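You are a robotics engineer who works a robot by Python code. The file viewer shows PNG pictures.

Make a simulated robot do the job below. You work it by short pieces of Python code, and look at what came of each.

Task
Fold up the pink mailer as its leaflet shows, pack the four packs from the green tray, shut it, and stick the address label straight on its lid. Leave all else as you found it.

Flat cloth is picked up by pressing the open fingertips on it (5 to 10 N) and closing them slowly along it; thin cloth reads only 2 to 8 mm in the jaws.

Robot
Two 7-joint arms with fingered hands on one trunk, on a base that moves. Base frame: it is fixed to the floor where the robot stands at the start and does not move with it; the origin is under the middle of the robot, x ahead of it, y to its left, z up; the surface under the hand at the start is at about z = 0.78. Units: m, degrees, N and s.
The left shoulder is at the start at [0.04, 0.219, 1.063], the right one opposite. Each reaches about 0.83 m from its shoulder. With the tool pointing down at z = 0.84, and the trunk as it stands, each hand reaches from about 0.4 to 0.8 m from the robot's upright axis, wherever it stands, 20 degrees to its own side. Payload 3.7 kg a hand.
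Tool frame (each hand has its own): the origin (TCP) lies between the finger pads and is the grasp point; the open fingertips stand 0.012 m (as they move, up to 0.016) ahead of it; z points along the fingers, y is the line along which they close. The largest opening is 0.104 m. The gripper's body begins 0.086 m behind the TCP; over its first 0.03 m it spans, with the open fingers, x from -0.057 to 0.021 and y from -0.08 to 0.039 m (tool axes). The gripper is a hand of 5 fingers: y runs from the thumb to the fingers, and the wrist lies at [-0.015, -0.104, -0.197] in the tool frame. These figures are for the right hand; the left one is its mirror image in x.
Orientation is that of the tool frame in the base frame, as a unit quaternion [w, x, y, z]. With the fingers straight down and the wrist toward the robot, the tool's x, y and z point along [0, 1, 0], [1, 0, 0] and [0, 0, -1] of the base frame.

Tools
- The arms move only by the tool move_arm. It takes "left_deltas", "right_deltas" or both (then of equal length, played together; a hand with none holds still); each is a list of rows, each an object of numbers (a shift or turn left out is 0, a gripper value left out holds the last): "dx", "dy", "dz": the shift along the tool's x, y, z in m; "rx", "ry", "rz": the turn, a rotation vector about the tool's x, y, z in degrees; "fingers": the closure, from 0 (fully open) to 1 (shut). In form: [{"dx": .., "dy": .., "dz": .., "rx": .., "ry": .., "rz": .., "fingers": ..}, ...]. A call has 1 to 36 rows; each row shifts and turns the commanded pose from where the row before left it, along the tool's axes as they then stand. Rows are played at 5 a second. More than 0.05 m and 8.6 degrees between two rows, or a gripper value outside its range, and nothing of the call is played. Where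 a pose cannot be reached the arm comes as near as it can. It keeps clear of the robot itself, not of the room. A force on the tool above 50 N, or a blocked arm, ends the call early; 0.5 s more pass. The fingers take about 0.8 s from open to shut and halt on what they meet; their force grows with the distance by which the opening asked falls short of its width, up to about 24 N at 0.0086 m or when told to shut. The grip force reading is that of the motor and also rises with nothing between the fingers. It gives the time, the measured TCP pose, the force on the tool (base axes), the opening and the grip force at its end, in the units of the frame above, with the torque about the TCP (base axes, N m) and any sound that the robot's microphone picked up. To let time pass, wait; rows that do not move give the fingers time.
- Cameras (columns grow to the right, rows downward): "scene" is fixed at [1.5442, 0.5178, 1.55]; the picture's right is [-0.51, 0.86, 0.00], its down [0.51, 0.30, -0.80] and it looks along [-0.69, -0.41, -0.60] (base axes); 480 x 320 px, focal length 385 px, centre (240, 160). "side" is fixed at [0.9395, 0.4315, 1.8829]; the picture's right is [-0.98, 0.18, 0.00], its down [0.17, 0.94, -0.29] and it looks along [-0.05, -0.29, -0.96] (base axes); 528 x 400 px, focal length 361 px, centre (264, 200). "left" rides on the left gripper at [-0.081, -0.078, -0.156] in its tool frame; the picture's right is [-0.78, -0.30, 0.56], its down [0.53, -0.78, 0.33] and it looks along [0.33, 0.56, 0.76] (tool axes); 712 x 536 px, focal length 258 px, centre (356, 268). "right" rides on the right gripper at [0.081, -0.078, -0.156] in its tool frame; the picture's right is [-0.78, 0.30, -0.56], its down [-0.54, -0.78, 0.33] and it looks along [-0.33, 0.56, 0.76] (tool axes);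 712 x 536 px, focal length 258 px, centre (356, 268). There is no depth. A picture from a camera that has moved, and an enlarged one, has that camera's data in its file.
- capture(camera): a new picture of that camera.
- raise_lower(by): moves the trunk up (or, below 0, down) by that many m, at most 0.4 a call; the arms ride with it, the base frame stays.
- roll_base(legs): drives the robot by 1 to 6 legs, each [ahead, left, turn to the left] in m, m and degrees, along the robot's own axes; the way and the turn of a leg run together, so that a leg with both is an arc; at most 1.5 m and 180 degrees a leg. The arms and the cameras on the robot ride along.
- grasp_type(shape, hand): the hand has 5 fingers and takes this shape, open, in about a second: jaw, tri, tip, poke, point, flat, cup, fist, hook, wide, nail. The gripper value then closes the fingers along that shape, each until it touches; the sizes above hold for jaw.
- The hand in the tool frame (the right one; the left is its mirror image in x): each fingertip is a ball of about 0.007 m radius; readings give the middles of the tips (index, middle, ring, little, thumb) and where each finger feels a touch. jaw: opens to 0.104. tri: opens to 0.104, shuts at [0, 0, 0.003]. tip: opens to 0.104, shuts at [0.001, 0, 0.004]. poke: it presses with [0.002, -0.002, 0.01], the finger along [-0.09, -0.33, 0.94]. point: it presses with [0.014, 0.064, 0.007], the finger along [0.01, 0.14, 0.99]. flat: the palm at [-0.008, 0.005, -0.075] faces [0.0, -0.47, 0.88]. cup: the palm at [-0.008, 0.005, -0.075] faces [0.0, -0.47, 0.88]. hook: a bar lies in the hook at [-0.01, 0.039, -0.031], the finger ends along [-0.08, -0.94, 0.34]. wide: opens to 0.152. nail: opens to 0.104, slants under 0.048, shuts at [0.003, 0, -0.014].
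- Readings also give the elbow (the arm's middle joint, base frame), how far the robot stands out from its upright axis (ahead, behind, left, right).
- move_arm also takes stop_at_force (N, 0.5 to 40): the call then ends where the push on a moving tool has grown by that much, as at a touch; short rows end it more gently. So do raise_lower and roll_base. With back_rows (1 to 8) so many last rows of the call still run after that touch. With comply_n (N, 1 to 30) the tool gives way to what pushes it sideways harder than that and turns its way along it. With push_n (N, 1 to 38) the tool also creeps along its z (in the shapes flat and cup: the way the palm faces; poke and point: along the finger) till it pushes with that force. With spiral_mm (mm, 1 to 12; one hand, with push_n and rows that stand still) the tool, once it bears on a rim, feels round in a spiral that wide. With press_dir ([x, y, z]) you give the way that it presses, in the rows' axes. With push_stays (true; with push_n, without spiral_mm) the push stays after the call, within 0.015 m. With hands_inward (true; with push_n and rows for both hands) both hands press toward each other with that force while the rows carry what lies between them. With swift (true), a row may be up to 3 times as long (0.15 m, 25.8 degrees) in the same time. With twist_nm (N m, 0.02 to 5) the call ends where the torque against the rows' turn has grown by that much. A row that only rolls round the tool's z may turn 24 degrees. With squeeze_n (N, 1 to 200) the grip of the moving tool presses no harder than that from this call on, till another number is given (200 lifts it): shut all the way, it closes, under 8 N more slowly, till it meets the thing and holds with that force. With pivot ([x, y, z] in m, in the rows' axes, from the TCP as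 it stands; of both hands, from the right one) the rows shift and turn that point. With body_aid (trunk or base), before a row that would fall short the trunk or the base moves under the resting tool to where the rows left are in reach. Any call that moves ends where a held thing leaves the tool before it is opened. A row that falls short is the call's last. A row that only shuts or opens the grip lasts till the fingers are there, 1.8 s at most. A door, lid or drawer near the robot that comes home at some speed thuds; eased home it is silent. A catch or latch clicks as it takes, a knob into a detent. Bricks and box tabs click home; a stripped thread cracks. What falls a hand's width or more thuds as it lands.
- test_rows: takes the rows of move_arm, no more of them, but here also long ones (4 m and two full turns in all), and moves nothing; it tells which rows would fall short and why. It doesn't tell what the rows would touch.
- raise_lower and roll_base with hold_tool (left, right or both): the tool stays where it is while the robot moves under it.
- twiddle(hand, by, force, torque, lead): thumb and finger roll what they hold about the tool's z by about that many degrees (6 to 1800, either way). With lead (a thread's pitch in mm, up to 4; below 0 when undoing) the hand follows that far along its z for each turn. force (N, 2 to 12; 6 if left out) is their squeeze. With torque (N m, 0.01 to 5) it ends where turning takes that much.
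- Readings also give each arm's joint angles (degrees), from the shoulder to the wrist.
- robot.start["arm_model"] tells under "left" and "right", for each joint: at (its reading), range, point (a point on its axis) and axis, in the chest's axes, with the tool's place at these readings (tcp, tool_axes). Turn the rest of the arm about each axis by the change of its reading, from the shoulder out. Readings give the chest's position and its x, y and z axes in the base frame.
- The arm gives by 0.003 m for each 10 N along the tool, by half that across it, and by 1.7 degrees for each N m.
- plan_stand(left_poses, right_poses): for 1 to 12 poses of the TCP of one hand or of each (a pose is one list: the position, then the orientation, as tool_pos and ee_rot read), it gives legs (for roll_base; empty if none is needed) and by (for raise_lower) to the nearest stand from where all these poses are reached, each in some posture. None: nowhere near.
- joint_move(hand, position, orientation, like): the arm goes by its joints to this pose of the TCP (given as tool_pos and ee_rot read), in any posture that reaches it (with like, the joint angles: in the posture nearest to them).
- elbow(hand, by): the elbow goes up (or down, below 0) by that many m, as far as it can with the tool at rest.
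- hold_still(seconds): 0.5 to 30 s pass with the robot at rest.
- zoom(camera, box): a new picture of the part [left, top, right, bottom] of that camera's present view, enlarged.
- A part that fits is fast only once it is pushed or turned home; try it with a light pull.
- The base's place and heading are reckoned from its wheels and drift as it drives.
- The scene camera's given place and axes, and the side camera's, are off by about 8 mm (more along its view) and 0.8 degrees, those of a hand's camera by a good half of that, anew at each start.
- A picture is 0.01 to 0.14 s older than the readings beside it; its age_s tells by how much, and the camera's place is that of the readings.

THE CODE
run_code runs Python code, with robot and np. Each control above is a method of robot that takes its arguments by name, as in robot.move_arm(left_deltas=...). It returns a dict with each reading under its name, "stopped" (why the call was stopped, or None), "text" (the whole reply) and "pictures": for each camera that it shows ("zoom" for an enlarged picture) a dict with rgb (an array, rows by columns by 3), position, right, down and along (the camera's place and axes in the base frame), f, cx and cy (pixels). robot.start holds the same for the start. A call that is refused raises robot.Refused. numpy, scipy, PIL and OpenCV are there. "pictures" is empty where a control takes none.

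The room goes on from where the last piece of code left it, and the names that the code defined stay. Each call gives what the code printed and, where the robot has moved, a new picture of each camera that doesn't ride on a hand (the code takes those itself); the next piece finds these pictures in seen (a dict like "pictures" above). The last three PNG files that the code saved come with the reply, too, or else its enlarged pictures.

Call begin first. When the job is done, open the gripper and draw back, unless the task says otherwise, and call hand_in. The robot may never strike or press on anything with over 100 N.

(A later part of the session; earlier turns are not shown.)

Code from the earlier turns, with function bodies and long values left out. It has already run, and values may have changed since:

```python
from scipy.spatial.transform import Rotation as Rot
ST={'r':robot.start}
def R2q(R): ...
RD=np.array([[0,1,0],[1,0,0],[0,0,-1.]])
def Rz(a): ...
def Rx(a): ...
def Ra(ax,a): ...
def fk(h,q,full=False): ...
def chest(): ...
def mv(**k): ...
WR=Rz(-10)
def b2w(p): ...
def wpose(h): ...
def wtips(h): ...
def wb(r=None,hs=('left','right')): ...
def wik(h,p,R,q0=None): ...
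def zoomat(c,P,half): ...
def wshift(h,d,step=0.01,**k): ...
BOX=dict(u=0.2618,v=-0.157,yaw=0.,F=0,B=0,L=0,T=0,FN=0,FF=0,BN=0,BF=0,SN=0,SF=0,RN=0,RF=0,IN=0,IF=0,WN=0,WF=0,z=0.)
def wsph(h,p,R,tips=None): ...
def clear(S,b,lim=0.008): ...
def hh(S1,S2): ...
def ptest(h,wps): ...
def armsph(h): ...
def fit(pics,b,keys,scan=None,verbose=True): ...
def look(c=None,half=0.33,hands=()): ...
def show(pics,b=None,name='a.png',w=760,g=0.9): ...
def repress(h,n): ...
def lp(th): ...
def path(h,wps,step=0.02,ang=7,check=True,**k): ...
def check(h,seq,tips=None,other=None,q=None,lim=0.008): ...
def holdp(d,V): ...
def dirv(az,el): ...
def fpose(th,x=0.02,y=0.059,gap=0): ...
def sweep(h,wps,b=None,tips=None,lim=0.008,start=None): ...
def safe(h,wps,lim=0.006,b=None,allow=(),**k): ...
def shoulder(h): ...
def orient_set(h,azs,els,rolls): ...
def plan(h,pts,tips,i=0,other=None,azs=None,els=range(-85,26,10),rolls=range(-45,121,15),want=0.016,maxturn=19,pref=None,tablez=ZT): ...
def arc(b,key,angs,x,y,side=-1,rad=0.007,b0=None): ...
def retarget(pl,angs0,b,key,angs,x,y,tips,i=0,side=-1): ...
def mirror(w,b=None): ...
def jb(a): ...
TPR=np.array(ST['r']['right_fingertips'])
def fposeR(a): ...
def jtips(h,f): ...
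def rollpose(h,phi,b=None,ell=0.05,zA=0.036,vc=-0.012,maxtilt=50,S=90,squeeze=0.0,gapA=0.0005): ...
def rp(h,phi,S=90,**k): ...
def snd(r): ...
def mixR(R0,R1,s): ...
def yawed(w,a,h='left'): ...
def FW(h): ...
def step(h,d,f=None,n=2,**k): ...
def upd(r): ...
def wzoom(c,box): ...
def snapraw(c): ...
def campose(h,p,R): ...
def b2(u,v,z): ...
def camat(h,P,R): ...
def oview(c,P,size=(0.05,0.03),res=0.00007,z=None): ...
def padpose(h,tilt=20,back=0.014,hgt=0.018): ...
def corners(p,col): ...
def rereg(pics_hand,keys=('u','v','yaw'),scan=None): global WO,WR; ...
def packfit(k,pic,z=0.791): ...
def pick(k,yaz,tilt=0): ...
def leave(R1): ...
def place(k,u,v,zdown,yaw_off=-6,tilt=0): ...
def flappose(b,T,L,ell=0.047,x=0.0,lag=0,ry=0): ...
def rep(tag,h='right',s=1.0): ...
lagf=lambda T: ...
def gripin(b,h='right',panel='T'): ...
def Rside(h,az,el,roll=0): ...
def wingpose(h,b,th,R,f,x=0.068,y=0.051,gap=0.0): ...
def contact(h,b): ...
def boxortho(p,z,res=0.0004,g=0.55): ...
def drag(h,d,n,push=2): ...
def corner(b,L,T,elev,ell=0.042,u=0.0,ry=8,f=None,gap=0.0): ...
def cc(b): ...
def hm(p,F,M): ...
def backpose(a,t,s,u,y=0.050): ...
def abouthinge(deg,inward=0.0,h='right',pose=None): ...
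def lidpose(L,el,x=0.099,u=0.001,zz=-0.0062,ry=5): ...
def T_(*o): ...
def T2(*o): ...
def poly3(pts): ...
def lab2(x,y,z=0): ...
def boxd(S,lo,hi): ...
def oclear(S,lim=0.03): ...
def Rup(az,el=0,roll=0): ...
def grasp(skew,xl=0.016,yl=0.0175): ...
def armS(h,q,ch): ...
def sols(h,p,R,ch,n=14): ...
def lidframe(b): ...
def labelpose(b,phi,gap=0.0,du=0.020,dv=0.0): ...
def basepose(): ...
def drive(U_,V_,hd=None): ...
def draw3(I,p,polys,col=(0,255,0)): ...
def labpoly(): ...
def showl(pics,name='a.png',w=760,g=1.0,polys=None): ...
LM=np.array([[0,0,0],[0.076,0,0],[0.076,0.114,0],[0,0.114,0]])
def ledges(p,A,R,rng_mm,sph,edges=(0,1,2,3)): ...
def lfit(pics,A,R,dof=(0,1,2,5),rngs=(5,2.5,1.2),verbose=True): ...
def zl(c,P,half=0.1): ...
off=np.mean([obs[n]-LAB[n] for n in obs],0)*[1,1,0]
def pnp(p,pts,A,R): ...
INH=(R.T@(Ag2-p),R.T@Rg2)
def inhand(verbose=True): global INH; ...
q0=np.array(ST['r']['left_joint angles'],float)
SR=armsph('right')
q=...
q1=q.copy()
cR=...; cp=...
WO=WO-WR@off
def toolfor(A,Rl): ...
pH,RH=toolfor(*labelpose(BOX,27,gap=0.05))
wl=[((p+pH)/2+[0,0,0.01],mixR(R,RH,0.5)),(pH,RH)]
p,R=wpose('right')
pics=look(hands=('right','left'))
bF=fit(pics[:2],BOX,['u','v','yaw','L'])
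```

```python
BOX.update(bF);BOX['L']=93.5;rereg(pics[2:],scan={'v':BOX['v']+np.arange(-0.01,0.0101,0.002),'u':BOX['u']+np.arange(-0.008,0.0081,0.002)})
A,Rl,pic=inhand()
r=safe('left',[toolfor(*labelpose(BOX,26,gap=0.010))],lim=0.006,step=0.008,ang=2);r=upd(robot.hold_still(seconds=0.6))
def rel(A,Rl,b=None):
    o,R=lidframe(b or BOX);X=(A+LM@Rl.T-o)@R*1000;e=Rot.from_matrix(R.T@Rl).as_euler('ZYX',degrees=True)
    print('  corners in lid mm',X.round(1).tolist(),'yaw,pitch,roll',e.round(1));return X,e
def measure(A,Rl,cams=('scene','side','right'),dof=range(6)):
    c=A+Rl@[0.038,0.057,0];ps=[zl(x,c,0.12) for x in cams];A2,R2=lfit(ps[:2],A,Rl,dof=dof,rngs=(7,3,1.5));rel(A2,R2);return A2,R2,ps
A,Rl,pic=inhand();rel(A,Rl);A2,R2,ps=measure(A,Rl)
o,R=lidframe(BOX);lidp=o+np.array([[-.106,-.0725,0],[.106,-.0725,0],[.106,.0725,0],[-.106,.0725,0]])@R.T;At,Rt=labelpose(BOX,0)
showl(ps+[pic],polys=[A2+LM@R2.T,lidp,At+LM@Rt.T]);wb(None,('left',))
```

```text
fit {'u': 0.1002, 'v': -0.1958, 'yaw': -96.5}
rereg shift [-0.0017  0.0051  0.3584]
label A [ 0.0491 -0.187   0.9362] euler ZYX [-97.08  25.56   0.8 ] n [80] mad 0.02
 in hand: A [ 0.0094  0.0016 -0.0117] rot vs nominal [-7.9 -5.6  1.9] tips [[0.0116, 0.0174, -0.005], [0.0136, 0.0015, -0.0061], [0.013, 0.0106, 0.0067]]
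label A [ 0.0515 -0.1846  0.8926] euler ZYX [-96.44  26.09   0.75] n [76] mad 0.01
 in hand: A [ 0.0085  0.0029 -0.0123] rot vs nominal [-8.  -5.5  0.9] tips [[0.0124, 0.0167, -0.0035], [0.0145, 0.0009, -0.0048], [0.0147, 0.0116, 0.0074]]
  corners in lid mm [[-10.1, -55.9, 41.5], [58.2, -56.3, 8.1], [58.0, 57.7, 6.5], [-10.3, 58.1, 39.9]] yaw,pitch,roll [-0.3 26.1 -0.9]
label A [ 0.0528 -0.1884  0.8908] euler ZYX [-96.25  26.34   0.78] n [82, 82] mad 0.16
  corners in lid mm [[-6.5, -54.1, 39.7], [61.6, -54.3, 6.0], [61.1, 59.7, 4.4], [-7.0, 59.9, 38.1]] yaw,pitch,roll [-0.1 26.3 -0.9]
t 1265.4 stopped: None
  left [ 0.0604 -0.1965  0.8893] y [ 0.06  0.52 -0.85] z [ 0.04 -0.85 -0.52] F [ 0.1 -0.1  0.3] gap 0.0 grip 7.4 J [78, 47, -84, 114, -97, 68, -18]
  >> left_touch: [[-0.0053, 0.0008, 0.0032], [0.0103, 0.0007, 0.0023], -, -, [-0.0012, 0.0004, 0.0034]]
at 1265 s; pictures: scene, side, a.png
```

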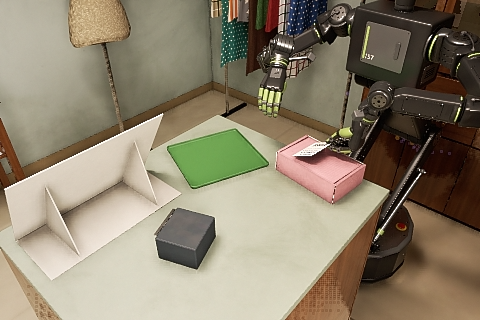

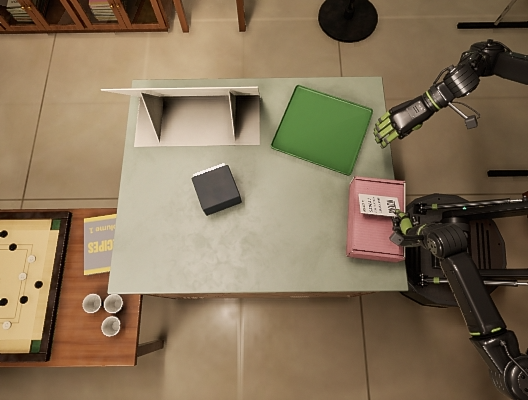

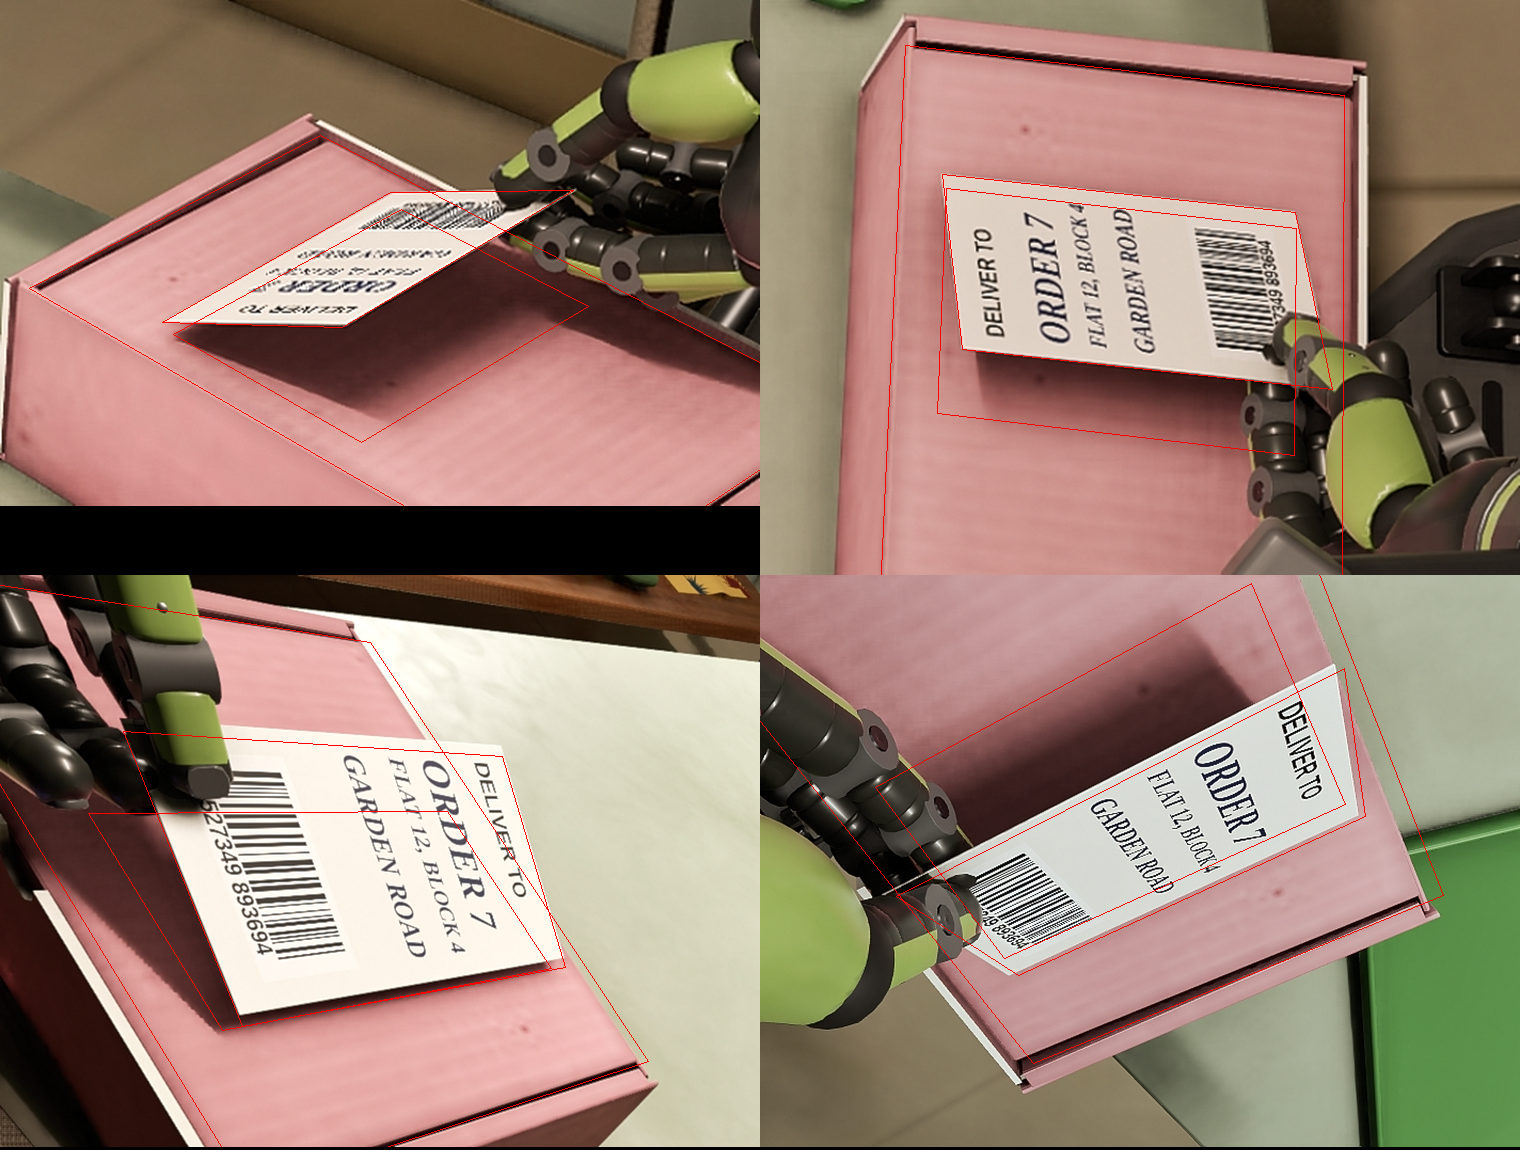

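```python
o,RLd=lidframe(BOX);lx,ly,lz=RLd.T
p,R=wpose('left');c=A2+R2@[0.076,0.057,0];Qr=Ra(lx,0.9)
pT,RT=c+Qr@(p-c)-0.003*lx-0.0035*ly-0.002*lz,Qr@R
print(clear(wsph('left',pT-0.003*lz,RT),BOX,0.012))
r=path('left',[(pT,RT)],step=0.002,ang=1);r=upd(robot.hold_still(seconds=0.5))
A2,R2,ps=measure(A2-0.003*lx-0.0035*ly-0.002*lz,R2)
r=upd(robot.grasp_type(shape='point',hand='right'))
Pc=A2+R2@[0.062,0.038,0.007];SL=armsph('left')
solr=plan('right',[(Pc,BOX)],TPR,0,other=SL,azs=range(30,101,10),els=range(-55,-9,5),rolls=range(-30,31,15),want=0.02,pref=lambda lab:((lab[:,1]+28)/10)**2+((lab[:,0]-70)/20)**2+(lab[:,2]/20)**2)
check('right',[(solr[0],BOX,'hold')],TPR,SL,lim=0.02);print(solr[0][1]@[0,0.14,0.99],oclear(wsph('right',*solr[0],TPR)))
```

```text
['L:middle:10', 'T:middle:12']
label A [ 0.0477 -0.185   0.8879] euler ZYX [-92.53  25.73   4.01] n [84, 82] mad 0.15
  corners in lid mm [[-9.2, -59.7, 36.9], [59.0, -55.4, 3.8], [53.9, 58.4, 8.0], [-14.3, 54.1, 41.1]] yaw,pitch,roll [ 3.6 25.8  2.4]
plan [(70, -35, 0)] cost [1.5]
hold [47, 34, -49, 98, 83, -61, -34]  ['L:index:11', 'RF:thumb:18', 'IF:thumb:18'] index-thumb:42
[ 0.1284  0.3529 -0.9266] {}
at 1268 s; pictures: scene, side, 1644_zoom.png, 1645_zoom.png, 1647_zoom.png
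```

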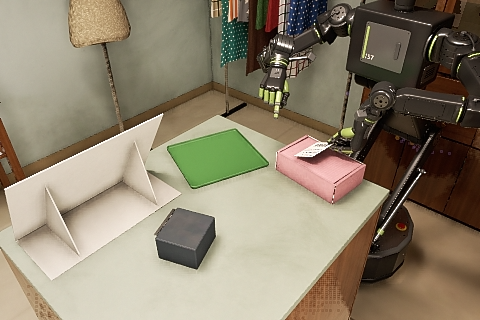

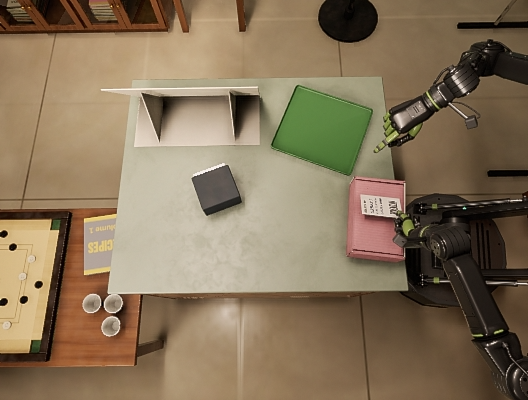

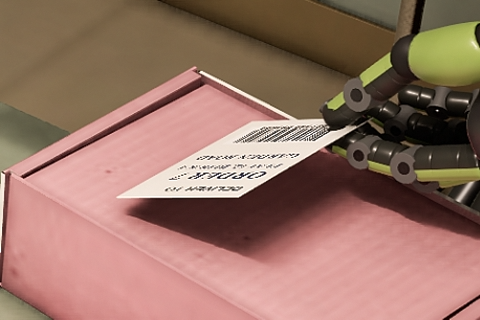

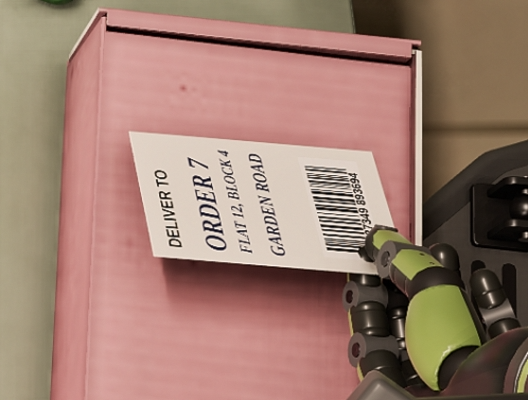

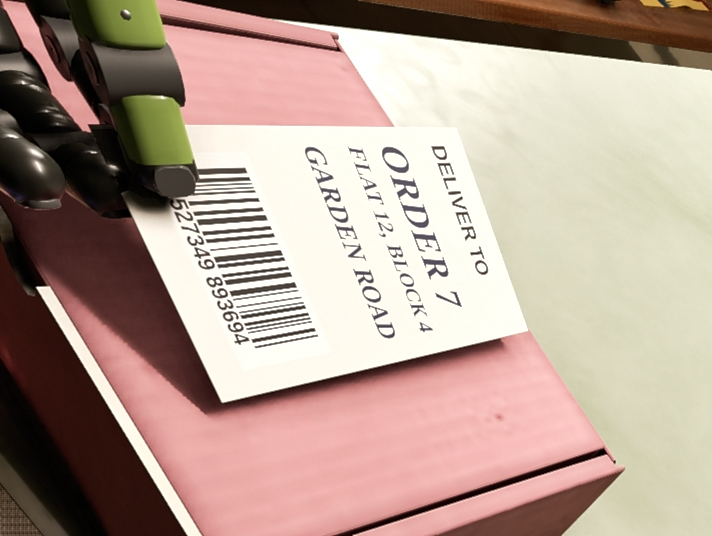

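```python
wb(None,('left',));p,R=wpose('left');print('pose err',((p-pT)*1000).round(1),np.degrees(Rot.from_matrix(RT.T@R).as_rotvec()).round(2));print(ST['r']['left_fingertips'])
A,Rl,pic=inhand();rel(A,Rl)
pr=zoomat('right',wpose('left')[0]-0.03*lx-0.02*lz,0.07);pc=zoomat('scene',wpose('left')[0]-0.02*lx-0.02*lz,0.09);show([pr,pc],None,'a.png',g=0.6)
b=fit(look(),BOX,['u','v','yaw','L'])
```

```text
t 1268.4 stopped: None
  left [ 0.0562 -0.1932  0.8875] y [ 0.06  0.52 -0.85] z [ 0.06 -0.85 -0.52] F [ 1.1 -0.6  0.5] gap 0.0 grip 6.1 J [77, 48, -84, 116, -98, 68, -16]
  >> left_touch: [[-0.006, 0.0015, 0.0046], [0.0101, 0.0007, 0.0037], -, -, [0.0002, 0.0005, 0.0027]]
pose err [-0.7 -0.1  1.1] [-0.1  -0.45 -0.51]
[[-0.0054, 0.0066, 0.0041], [0.0103, 0.0063, 0.0032], [0.0267, 0.0006, 0.0011], [0.0423, 0.0032, -0.0117], [-0.0009, -0.0058, 0.0035]]
label A [ 0.047  -0.1825  0.8907] euler ZYX [-97.91  24.92  -0.79] n [77] mad 0.01
 in hand: A [ 0.0087  0.0023 -0.0114] rot vs nominal [-10.3  -6.7  -0.1] tips [[0.0121, 0.0166, -0.0057], [0.014, 0.001, -0.0057], [0.0138, 0.0121, 0.0066]]
  corners in lid mm [[-11.7, -60.7, 39.7], [57.2, -62.8, 7.8], [58.7, 51.1, 3.3], [-10.3, 53.2, 35.3]] yaw,pitch,roll [-1.8 24.9 -2.4]
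fit {'u': 0.102, 'v': -0.2008, 'yaw': -96.9, 'L': 91.9}
at 1268 s; pictures: a.png
```

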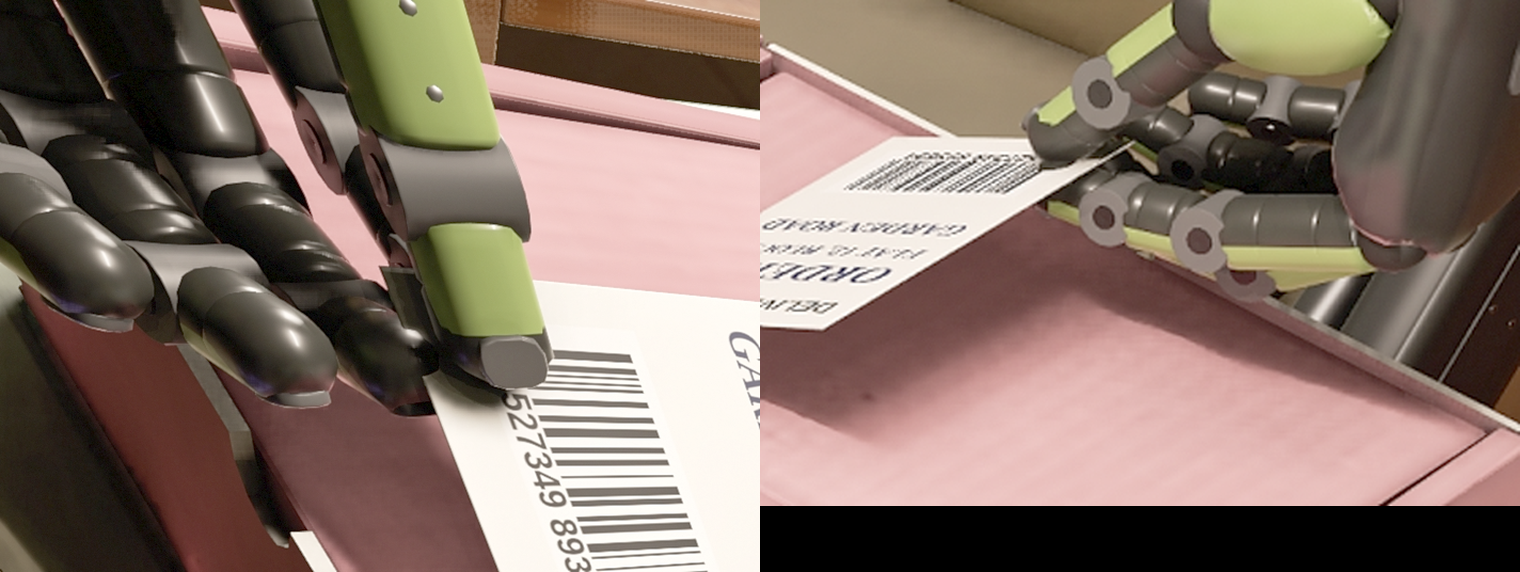

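```python
for i in range(6):
    r=upd(robot.hold_still(seconds=0.5+0.13*i));p,R=wpose('left');A,Rl=p+R@INH[0],R@INH[1];pic=zl('left',A+Rl@[0.038,0.057,0],0.10);A,Rl=lfit([pic],A,Rl,dof=range(6),rngs=(8,4,2,0.8),verbose=False);print(r['t'],r['left_grip_force'],end='');rel(A,Rl)
```

```text
1268.9 6.9  corners in lid mm [[-11.8, -60.7, 39.7], [57.1, -62.8, 7.8], [58.5, 51.1, 3.4], [-10.4, 53.2, 35.3]] yaw,pitch,roll [-1.7 24.9 -2.4]
1269.5 7.1  corners in lid mm [[-11.8, -61.0, 39.6], [56.9, -62.0, 7.2], [58.9, 52.0, 7.7], [-9.8, 53.0, 40.2]] yaw,pitch,roll [-0.9 25.3  0.3]
1270.3 6.6  corners in lid mm [[-12.1, -61.4, 39.2], [56.3, -60.4, 6.0], [58.6, 53.3, 14.2], [-9.8, 52.3, 47.5]] yaw,pitch,roll [ 0.9 25.9  4.6]
1271.2 7.1  corners in lid mm [[-12.1, -61.4, 39.2], [56.3, -60.4, 6.0], [58.6, 53.3, 14.2], [-9.8, 52.3, 47.4]] yaw,pitch,roll [ 0.8 25.9  4.6]
1272.2 6.6  corners in lid mm [[-12.1, -61.4, 39.2], [56.3, -60.4, 6.0], [58.6, 53.3, 14.2], [-9.8, 52.3, 47.5]] yaw,pitch,roll [ 0.9 25.9  4.6]
1273.3 6.9  corners in lid mm [[-12.0, -60.8, 39.4], [56.4, -62.6, 6.4], [60.5, 51.3, 8.7], [-8.0, 53.1, 41.7]] yaw,pitch,roll [-1.5 25.7  1.3]
at 1273 s; pictures: scene, side, 1668_zoom.png, 1671_zoom.png, 1674_zoom.png
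```

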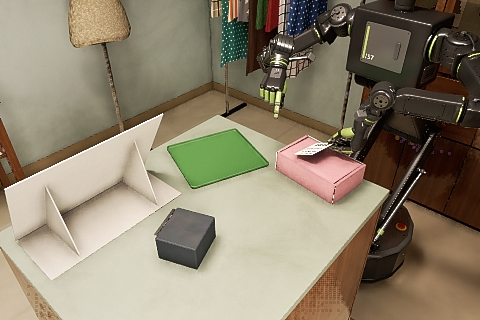

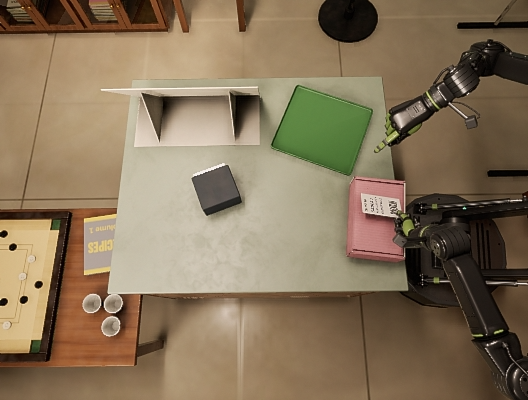

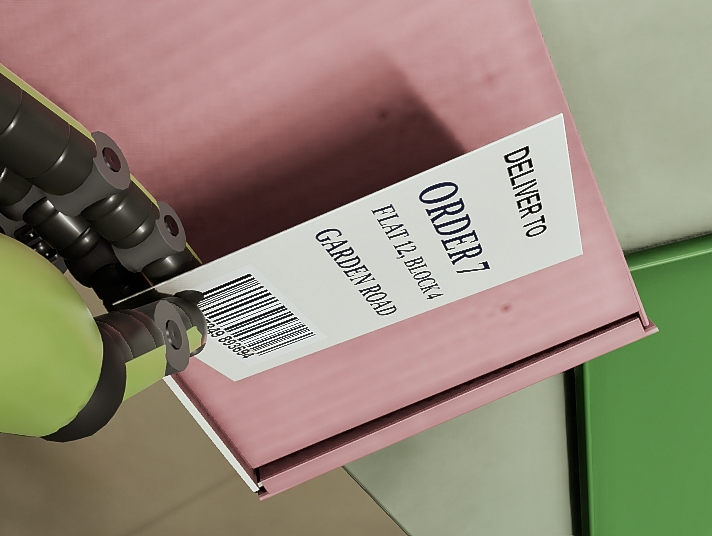

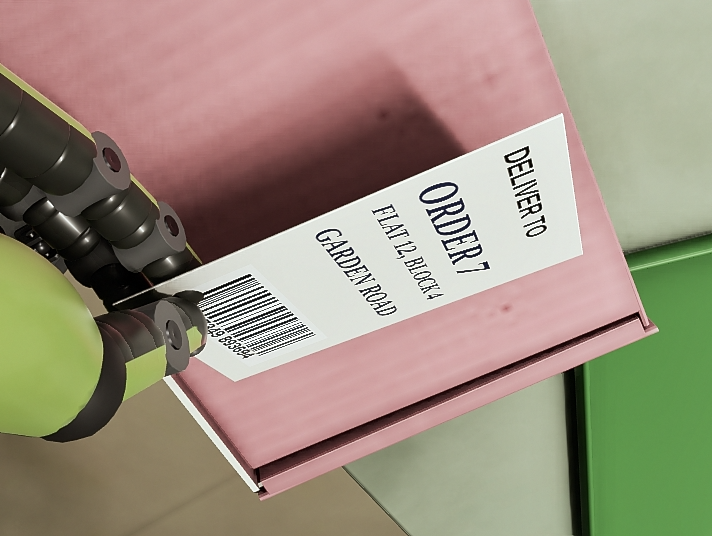

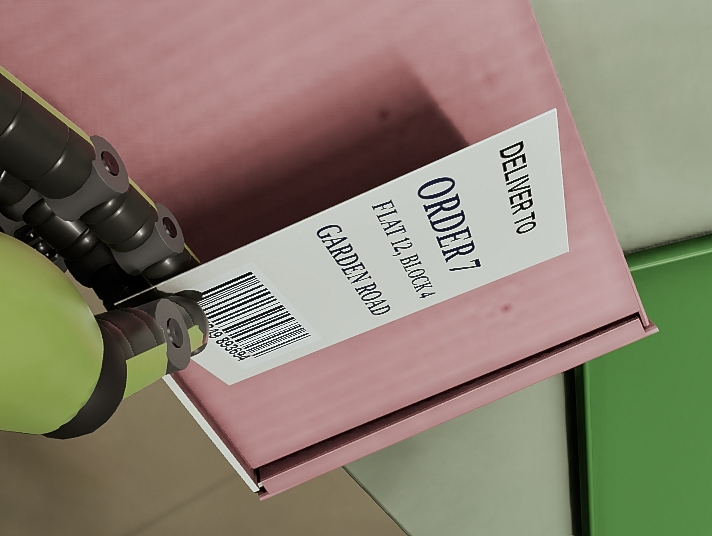

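```python
pr_,Rr_=solr[0];p,R=wpose('right')
r=safe('right',[(pr_+0.09*lx+0.06*lz,mixR(R,Rr_,0.8)),(pr_+0.03*lx+0.025*lz,Rr_)],lim=0.008,step=0.025,ang=7)
r=wshift('left',-0.0065*lz+0.002*ly,step=0.0015);r=upd(robot.hold_still(seconds=0.7));wb()
A2,R2=labelpose(BOX,25)
for i in range(2):
    A2,R2,ps=measure(A2,R2,cams=('scene','side','right'));r=upd(robot.hold_still(seconds=0.7))
showl(ps,polys=[A2+LM@R2.T,At+LM@Rt.T])
```

```text
t 1277.9 stopped: None
  left [ 0.0587 -0.1942  0.8815] y [ 0.06  0.52 -0.85] z [ 0.06 -0.85 -0.52] F [-0.2 -0.6 -0.7] gap 0.0 grip 6.7 J [76, 48, -85, 115, -99, 67, -17]
  right [ 0.0712 -0.3382  0.8773] y [0.33 0.91 0.25] z [ 0.08  0.24 -0.97] F [-0.8  0.4 -0.3] gap 0.0959 grip 0.0 J [43, 34, -38, 100, 83, -70, -36]
  >> left_touch: [[-0.0049, -0.0008, 0.0035], [0.0099, 0.0009, 0.0039], -, -, [0.0006, -0.0003, 0.0036]]
label A [ 0.0499 -0.1852  0.8809] euler ZYX [-94.87  25.01   5.8 ] n [81, 81] mad 0.13
  corners in lid mm [[-9.3, -57.7, 29.9], [59.5, -56.1, -2.3], [60.4, 57.6, 5.2], [-8.4, 56.1, 37.3]] yaw,pitch,roll [ 1.3 25.1  4.1]
label A [ 0.0499 -0.1851  0.8809] euler ZYX [-94.96  25.07   5.73] n [81, 81] mad 0.13
  corners in lid mm [[-9.4, -57.7, 29.9], [59.4, -56.2, -2.4], [60.5, 57.5, 5.0], [-8.3, 56.1, 37.2]] yaw,pitch,roll [ 1.2 25.1  4.1]
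at 1279 s; pictures: scene, side, a.png
```

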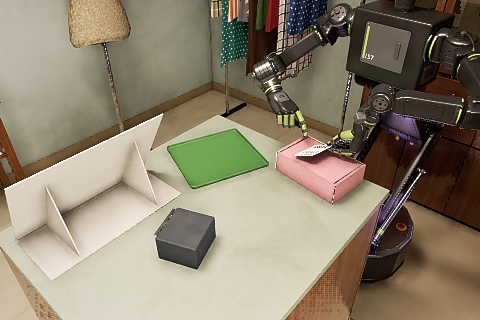

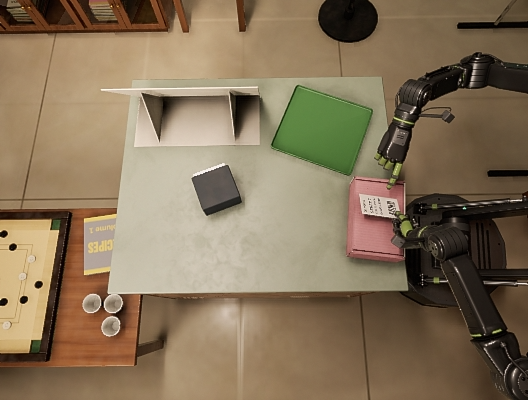

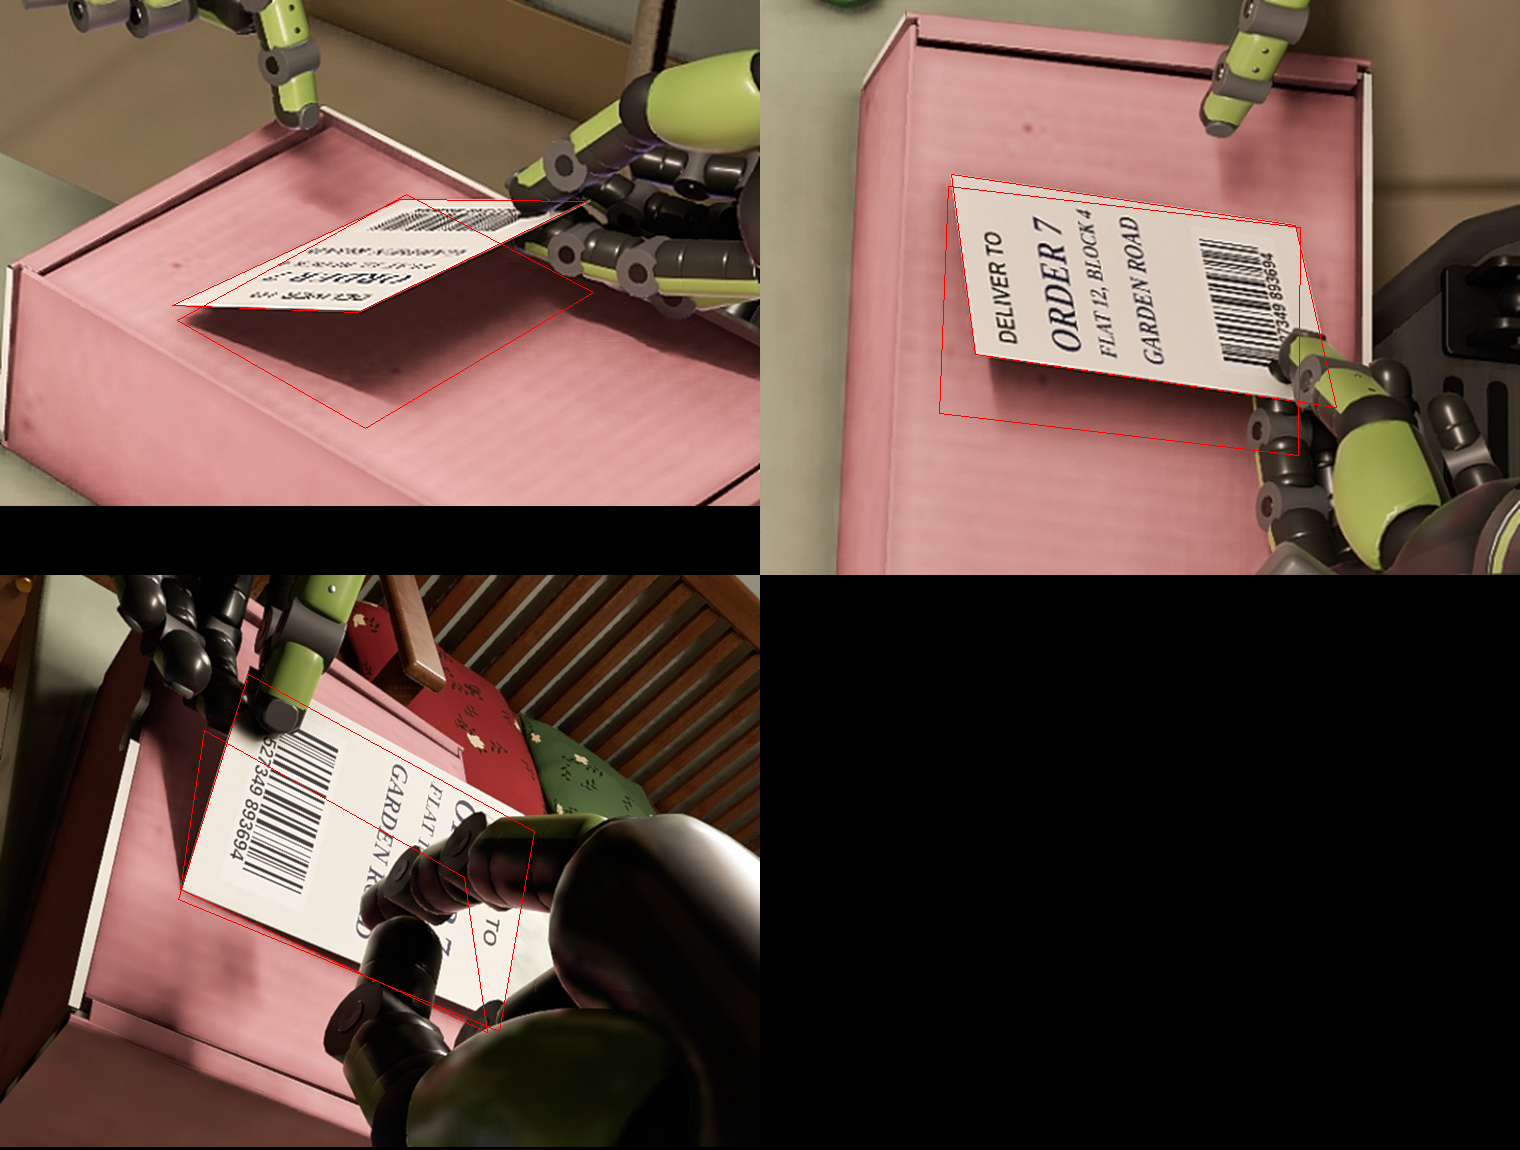

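```python
def correct(A2,R2,phi=25,gap=-0.0024,dv=-0.0005,du=0.020):
    Ad,Rd=labelpose(BOX,phi,gap=gap,dv=dv,du=du);Qr=Rd@R2.T;p,R=wpose('left');return Ad+Qr@(p-A2),Qr@R
w=correct(A2,R2);print(((w[0]-wpose('left')[0])*1000).round(1),clear(wsph('left',*w),BOX,0.012))
r=path('left',[w],step=0.001,ang=1.0);r=upd(robot.hold_still(seconds=0.7));wb(None,('left',))
A2,R2=labelpose(BOX,25,gap=-0.002)
for i in range(2):
    A2,R2,ps=measure(A2,R2,cams=('scene','side','right'));r=upd(robot.hold_still(seconds=0.7))
showl(ps,polys=[A2+LM@R2.T,At+LM@Rt.T])
```

```text
[ 0.5  1.5 -0.8] ['L:middle:10', 'T:middle:12']
t 1281.2 stopped: None
  left [ 0.0601 -0.1917  0.881 ] y [ 0.01  0.52 -0.85] z [ 0.03 -0.85 -0.52] F [-0.3 -0.1 -0.1] gap 0.0 grip 7.2 J [77, 48, -84, 112, -94, 69, -19]
  >> left_touch: [[-0.0062, 0.0002, 0.0032], [0.0109, 0.0017, 0.0042], -, -, [-0.0005, -0.0001, 0.0046]]
label A [ 0.0507 -0.1837  0.8813] euler ZYX [-96.25  25.27   1.75] n [80, 82] mad 0.15
  corners in lid mm [[-10.9, -57.1, 30.2], [57.8, -57.2, -2.2], [58.1, 56.8, -2.1], [-10.6, 56.9, 30.4]] yaw,pitch,roll [-0.1 25.3  0.1]
label A [ 0.0503 -0.1837  0.8813] euler ZYX [-96.5   24.68   1.22] n [82, 82] mad 0.16
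  corners in lid mm [[-10.9, -57.5, 30.3], [58.1, -57.9, -1.4], [58.5, 56.1, -2.2], [-10.6, 56.5, 29.5]] yaw,pitch,roll [-0.3 24.7 -0.4]
at 1283 s; pictures: scene, side, a.png
```

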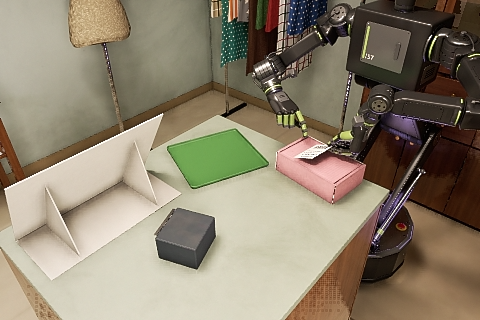

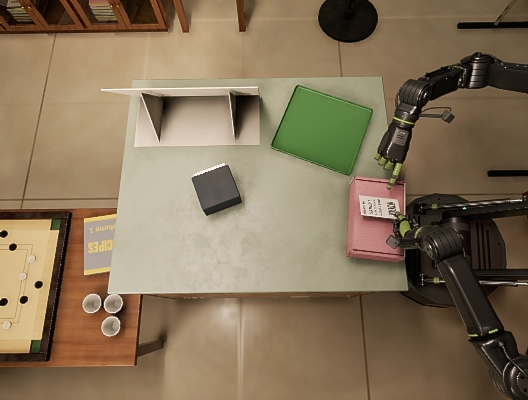

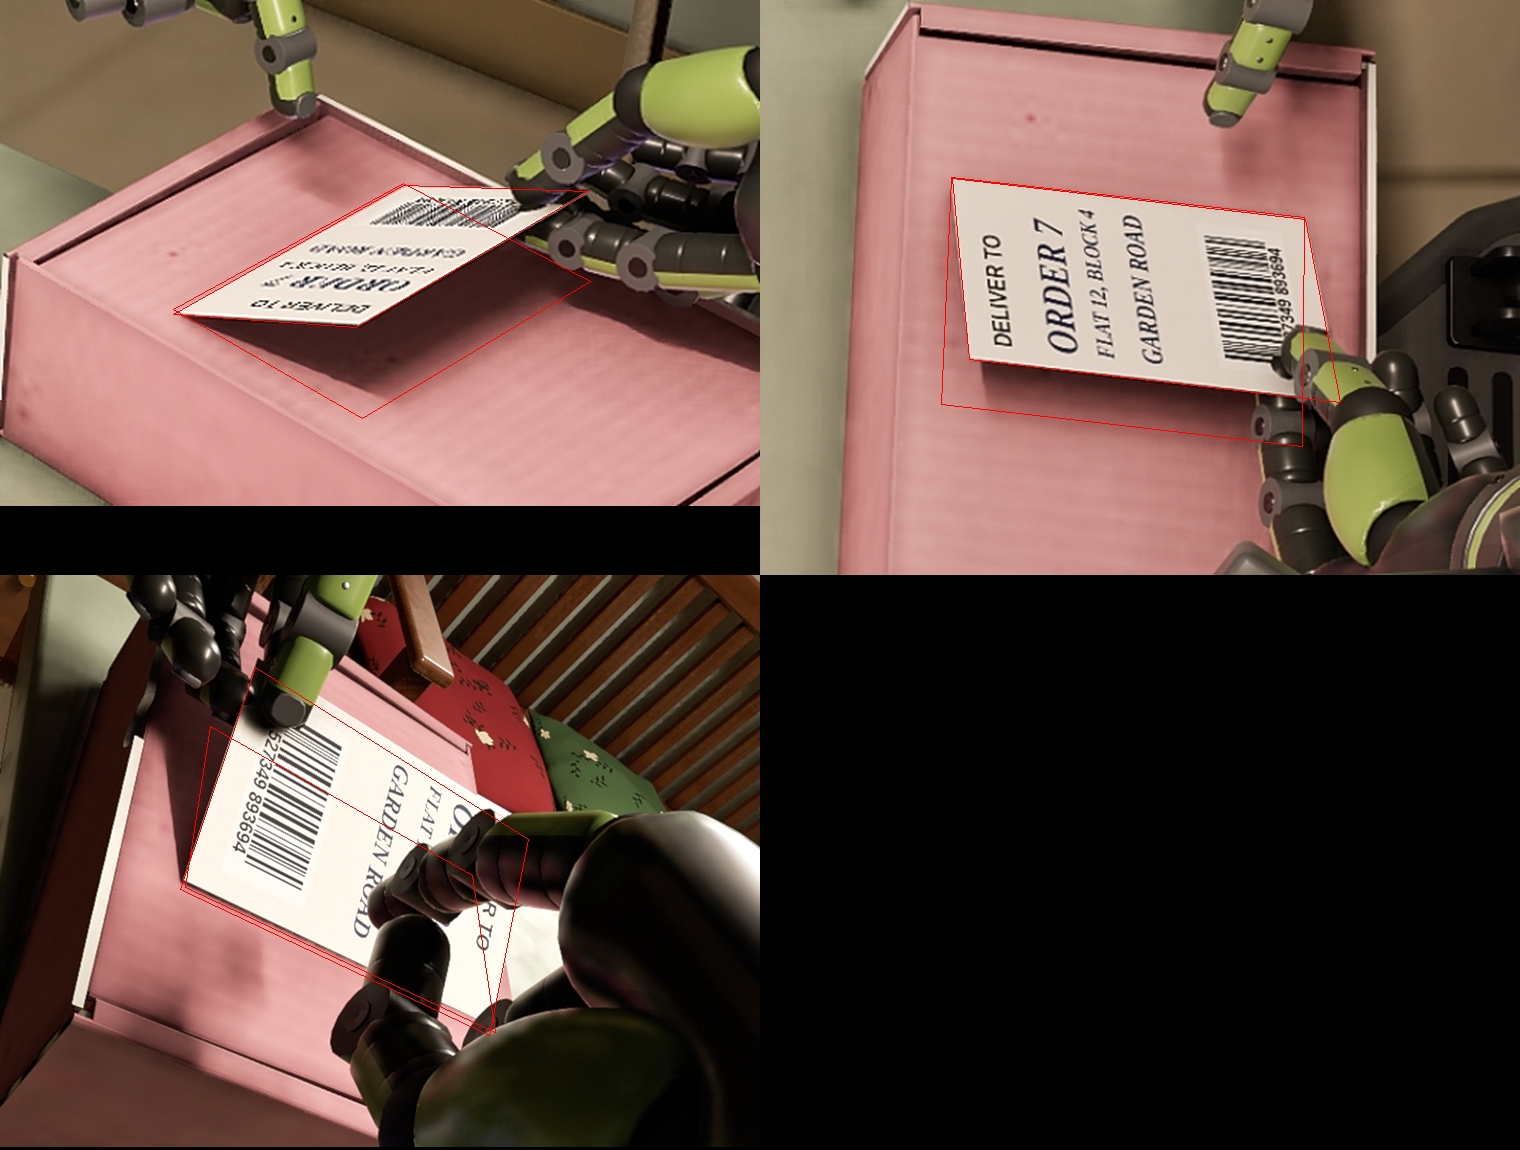

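```python
Ar,Rr2=lfit([ps[2]],A2,R2,dof=(0,1,2),rngs=(5,2,1));print(((Ar-A2)*1000).round(1))
t=np.array(ST['r']['right_fingertips'][0]);Pc=Ar+R2@[0.0605,0.038,0.0068]
r=path('right',[(Pc+[0,0,0.02]+0.004*lx-Rr_@t,Rr_),(Pc+[0,0,0.005]-Rr_@t,Rr_)],step=0.005);r=upd(robot.hold_still(seconds=0.5))
print('tip in label',((wtips('right')[0]-Ar)@R2).round(4))
r=wshift('right',[0,0,-0.010],step=0.001,stop_at_force=1.8);wb();print('tip in label',((wtips('right')[0]-Ar)@R2).round(4))
r=repress('right',2);wb();print('tip in label',((wtips('right')[0]-Ar)@R2).round(4))
A2,R2,ps=measure(A2,R2,cams=('scene','side','left'));showl(ps,polys=[At+LM@Rt.T])
```

```text
label A [ 0.0499 -0.1818  0.8838] euler ZYX [-96.5   24.68   1.22] n [56] mad 0.07
[-0.4  1.9  2.4]
tip in label [0.0592 0.0387 0.0085]
t 1287.1 stopped: stopped in row 6 (right hand): the force on the tool changed by as much as was asked; the commanded pose now lies on the row's line, as far along as the tool got
  left [ 0.0601 -0.1915  0.881 ] y [ 0.01  0.52 -0.85] z [ 0.03 -0.85 -0.52] F [-0.4  1.3 -0.3] gap 0.0 grip 7.3 J [77, 48, -84, 112, -94, 69, -19]
  right [ 0.0732 -0.3054  0.8516] y [0.33 0.91 0.24] z [ 0.08  0.22 -0.97] F [ 0.4 -0.   0.9] gap 0.0001 grip 0.1 J [42, 30, -42, 99, 78, -67, -34]
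  >> left_touch: [[-0.0046, 0.0004, 0.0032], [0.0115, 0.0004, 0.0042], -, -, [0.0, -0.0017, 0.0035]]
  >> right_touch: [[0.016, 0.065, 0.0053], -, -, -, -]
tip in label [0.0604 0.039  0.0078]
t 1288.4 stopped: None
  left [ 0.06   -0.1914  0.8809] y [ 0.01  0.52 -0.85] z [ 0.03 -0.85 -0.52] F [-0.6  0.3 -0.5] gap 0.0 grip 6.9 J [77, 48, -84, 112, -94, 69, -19]
  right [ 0.0742 -0.3042  0.8497] y [0.33 0.91 0.24] z [ 0.08  0.23 -0.97] F [ 0.  -0.7  2.6] gap 0.0961 grip 0.0 J [42, 30, -42, 99, 78, -67, -34]
  >> left_touch: [[-0.005, -0.0006, 0.0037], [0.0106, 0.0015, 0.0039], -, -, [-0.0003, 0.0005, 0.003]]
  >> right_touch: [[0.0182, 0.0682, 0.0049], -, -, -, -]
tip in label [0.059  0.0388 0.005 ]
label A [ 0.0499 -0.1833  0.8816] euler ZYX [-95.33  25.69   1.75] n [76, 77] mad 0.17
  corners in lid mm [[-11.2, -57.9, 30.6], [57.2, -56.9, -2.4], [55.7, 57.0, -2.2], [-12.7, 56.1, 30.7]] yaw,pitch,roll [ 0.8 25.7  0.1]
at 1288 s; pictures: scene, side, a.png
```

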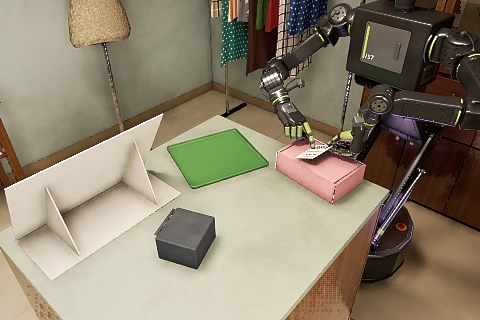

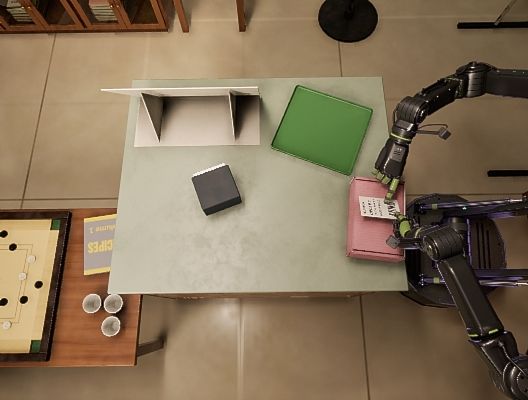

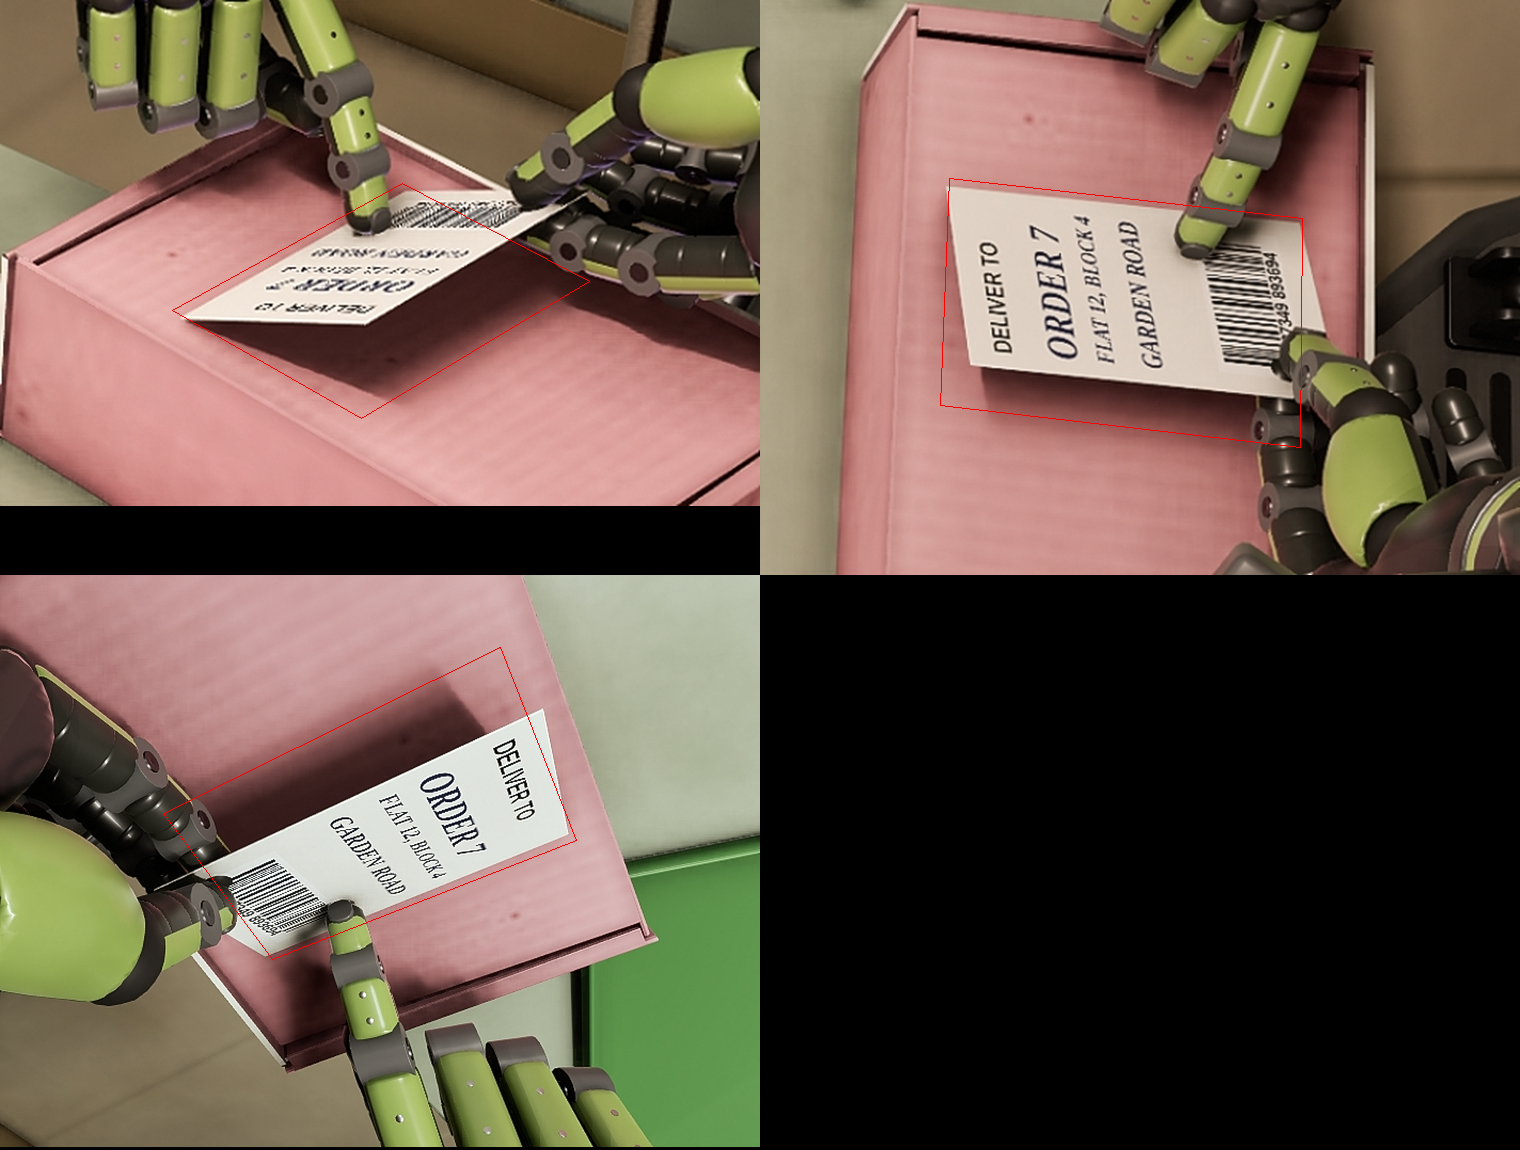

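```python
p,R=wpose('left');print(sweep('left',[(p-0.04*lx,R)],tips=jtips('left',0.88),lim=0.012))
r=mv(left_deltas=[dict(fingers=0.94),{},{},{}]);wb()
r=mv(left_deltas=[dict(fingers=0.88),{},{},{},{}]);wb()
A2,R2,ps=measure(*labelpose(BOX,20,gap=-0.002,du=0.018),cams=('scene','side'))
r=wshift('left',-0.007*lx,step=0.001);r=upd(robot.hold_still(seconds=0.5));wb()
A2,R2,ps=measure(A2,R2,cams=('scene','side','left'));showl(ps,polys=[At+LM@Rt.T])
```

```text
({'F:middle': (11.0, 0), 'F:ring': (3.0, 0), 'L:index': (10.0, 0), 'L:middle': (3.0, 0), 'L:ring': (7.0, 0), 'T:middle': (8.0, 0), 'T:ring': (7.0, 0), 'RN:middle': (11.0, 0), 'IN:middle': (11.0, 0)}, 'thumb-index:48')
t 1289.9 stopped: None
  left [ 0.06   -0.1916  0.881 ] y [ 0.01  0.52 -0.85] z [ 0.03 -0.85 -0.52] F [ 0.4 -0.6  0.1] gap 0.0057 grip 0.0 J [77, 48, -84, 112, -94, 69, -19]
  right [ 0.0743 -0.3039  0.8492] y [0.33 0.91 0.24] z [ 0.08  0.22 -0.97] F [-0.6 -0.9  0.6] gap 0.0002 grip 0.1 J [42, 30, -42, 99, 78, -67, -34]
  >> left_touch: [[-0.0043, 0.0023, 0.0018], -, -, -, -]
  >> right_touch: [[0.0182, 0.0669, 0.006], -, -, -, -]
t 1291.2 stopped: None
  left [ 0.06   -0.1915  0.881 ] y [ 0.01  0.52 -0.85] z [ 0.03 -0.85 -0.52] F [0.8 0.7 0. ] gap 0.0132 grip 0.1 J [77, 48, -84, 112, -94, 69, -19]
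  right [ 0.0731 -0.3049  0.8476] y [0.33 0.91 0.24] z [ 0.08  0.22 -0.97] F [ 0.7 -0.8  1.5] gap 0.0002 grip 0.1 J [42, 30, -42, 99, 78, -67, -34]
  >> left_touch: [-, [0.0102, 0.007, 0.0033], -, -, -]
  >> right_touch: [[0.0149, 0.0658, 0.0063], -, -, -, -]
label A [ 0.0501 -0.1798  0.8748] euler ZYX [-95.15  20.1    1.67] n [83, 75] mad 0.2
  corners in lid mm [[-14.7, -58.3, 23.8], [56.6, -56.8, -2.3], [54.4, 57.2, -2.2], [-17.0, 55.7, 23.9]] yaw,pitch,roll [ 1.1 20.1  0.1]
t 1293.6 stopped: None
  left [ 0.0602 -0.1861  0.8806] y [ 0.01  0.52 -0.85] z [ 0.03 -0.85 -0.52] F [ 0.2  0.7 -0.7] gap 0.0138 grip 0.0 J [77, 48, -84, 113, -94, 69, -20]
  right [ 0.0723 -0.3057  0.8468] y [0.33 0.91 0.24] z [ 0.08  0.23 -0.97] F [ 0.2 -0.1  2.9] gap 0.096 grip 0.0 J [41, 30, -42, 99, 78, -66, -34]
  >> left_touch: [-, [0.0102, 0.0078, 0.003], -, -, -]
  >> right_touch: [[0.0166, 0.0668, 0.0065], -, -, -, -]
label A [ 0.0502 -0.1789  0.8724] euler ZYX [-95.17  18.1    1.64] n [84, 78] mad 0.21
  corners in lid mm [[-15.7, -58.4, 21.4], [56.5, -56.9, -2.2], [54.2, 57.1, -2.1], [-18.0, 55.6, 21.5]] yaw,pitch,roll [ 1.2 18.1  0.1]
at 1294 s; pictures: scene, side, a.png
```

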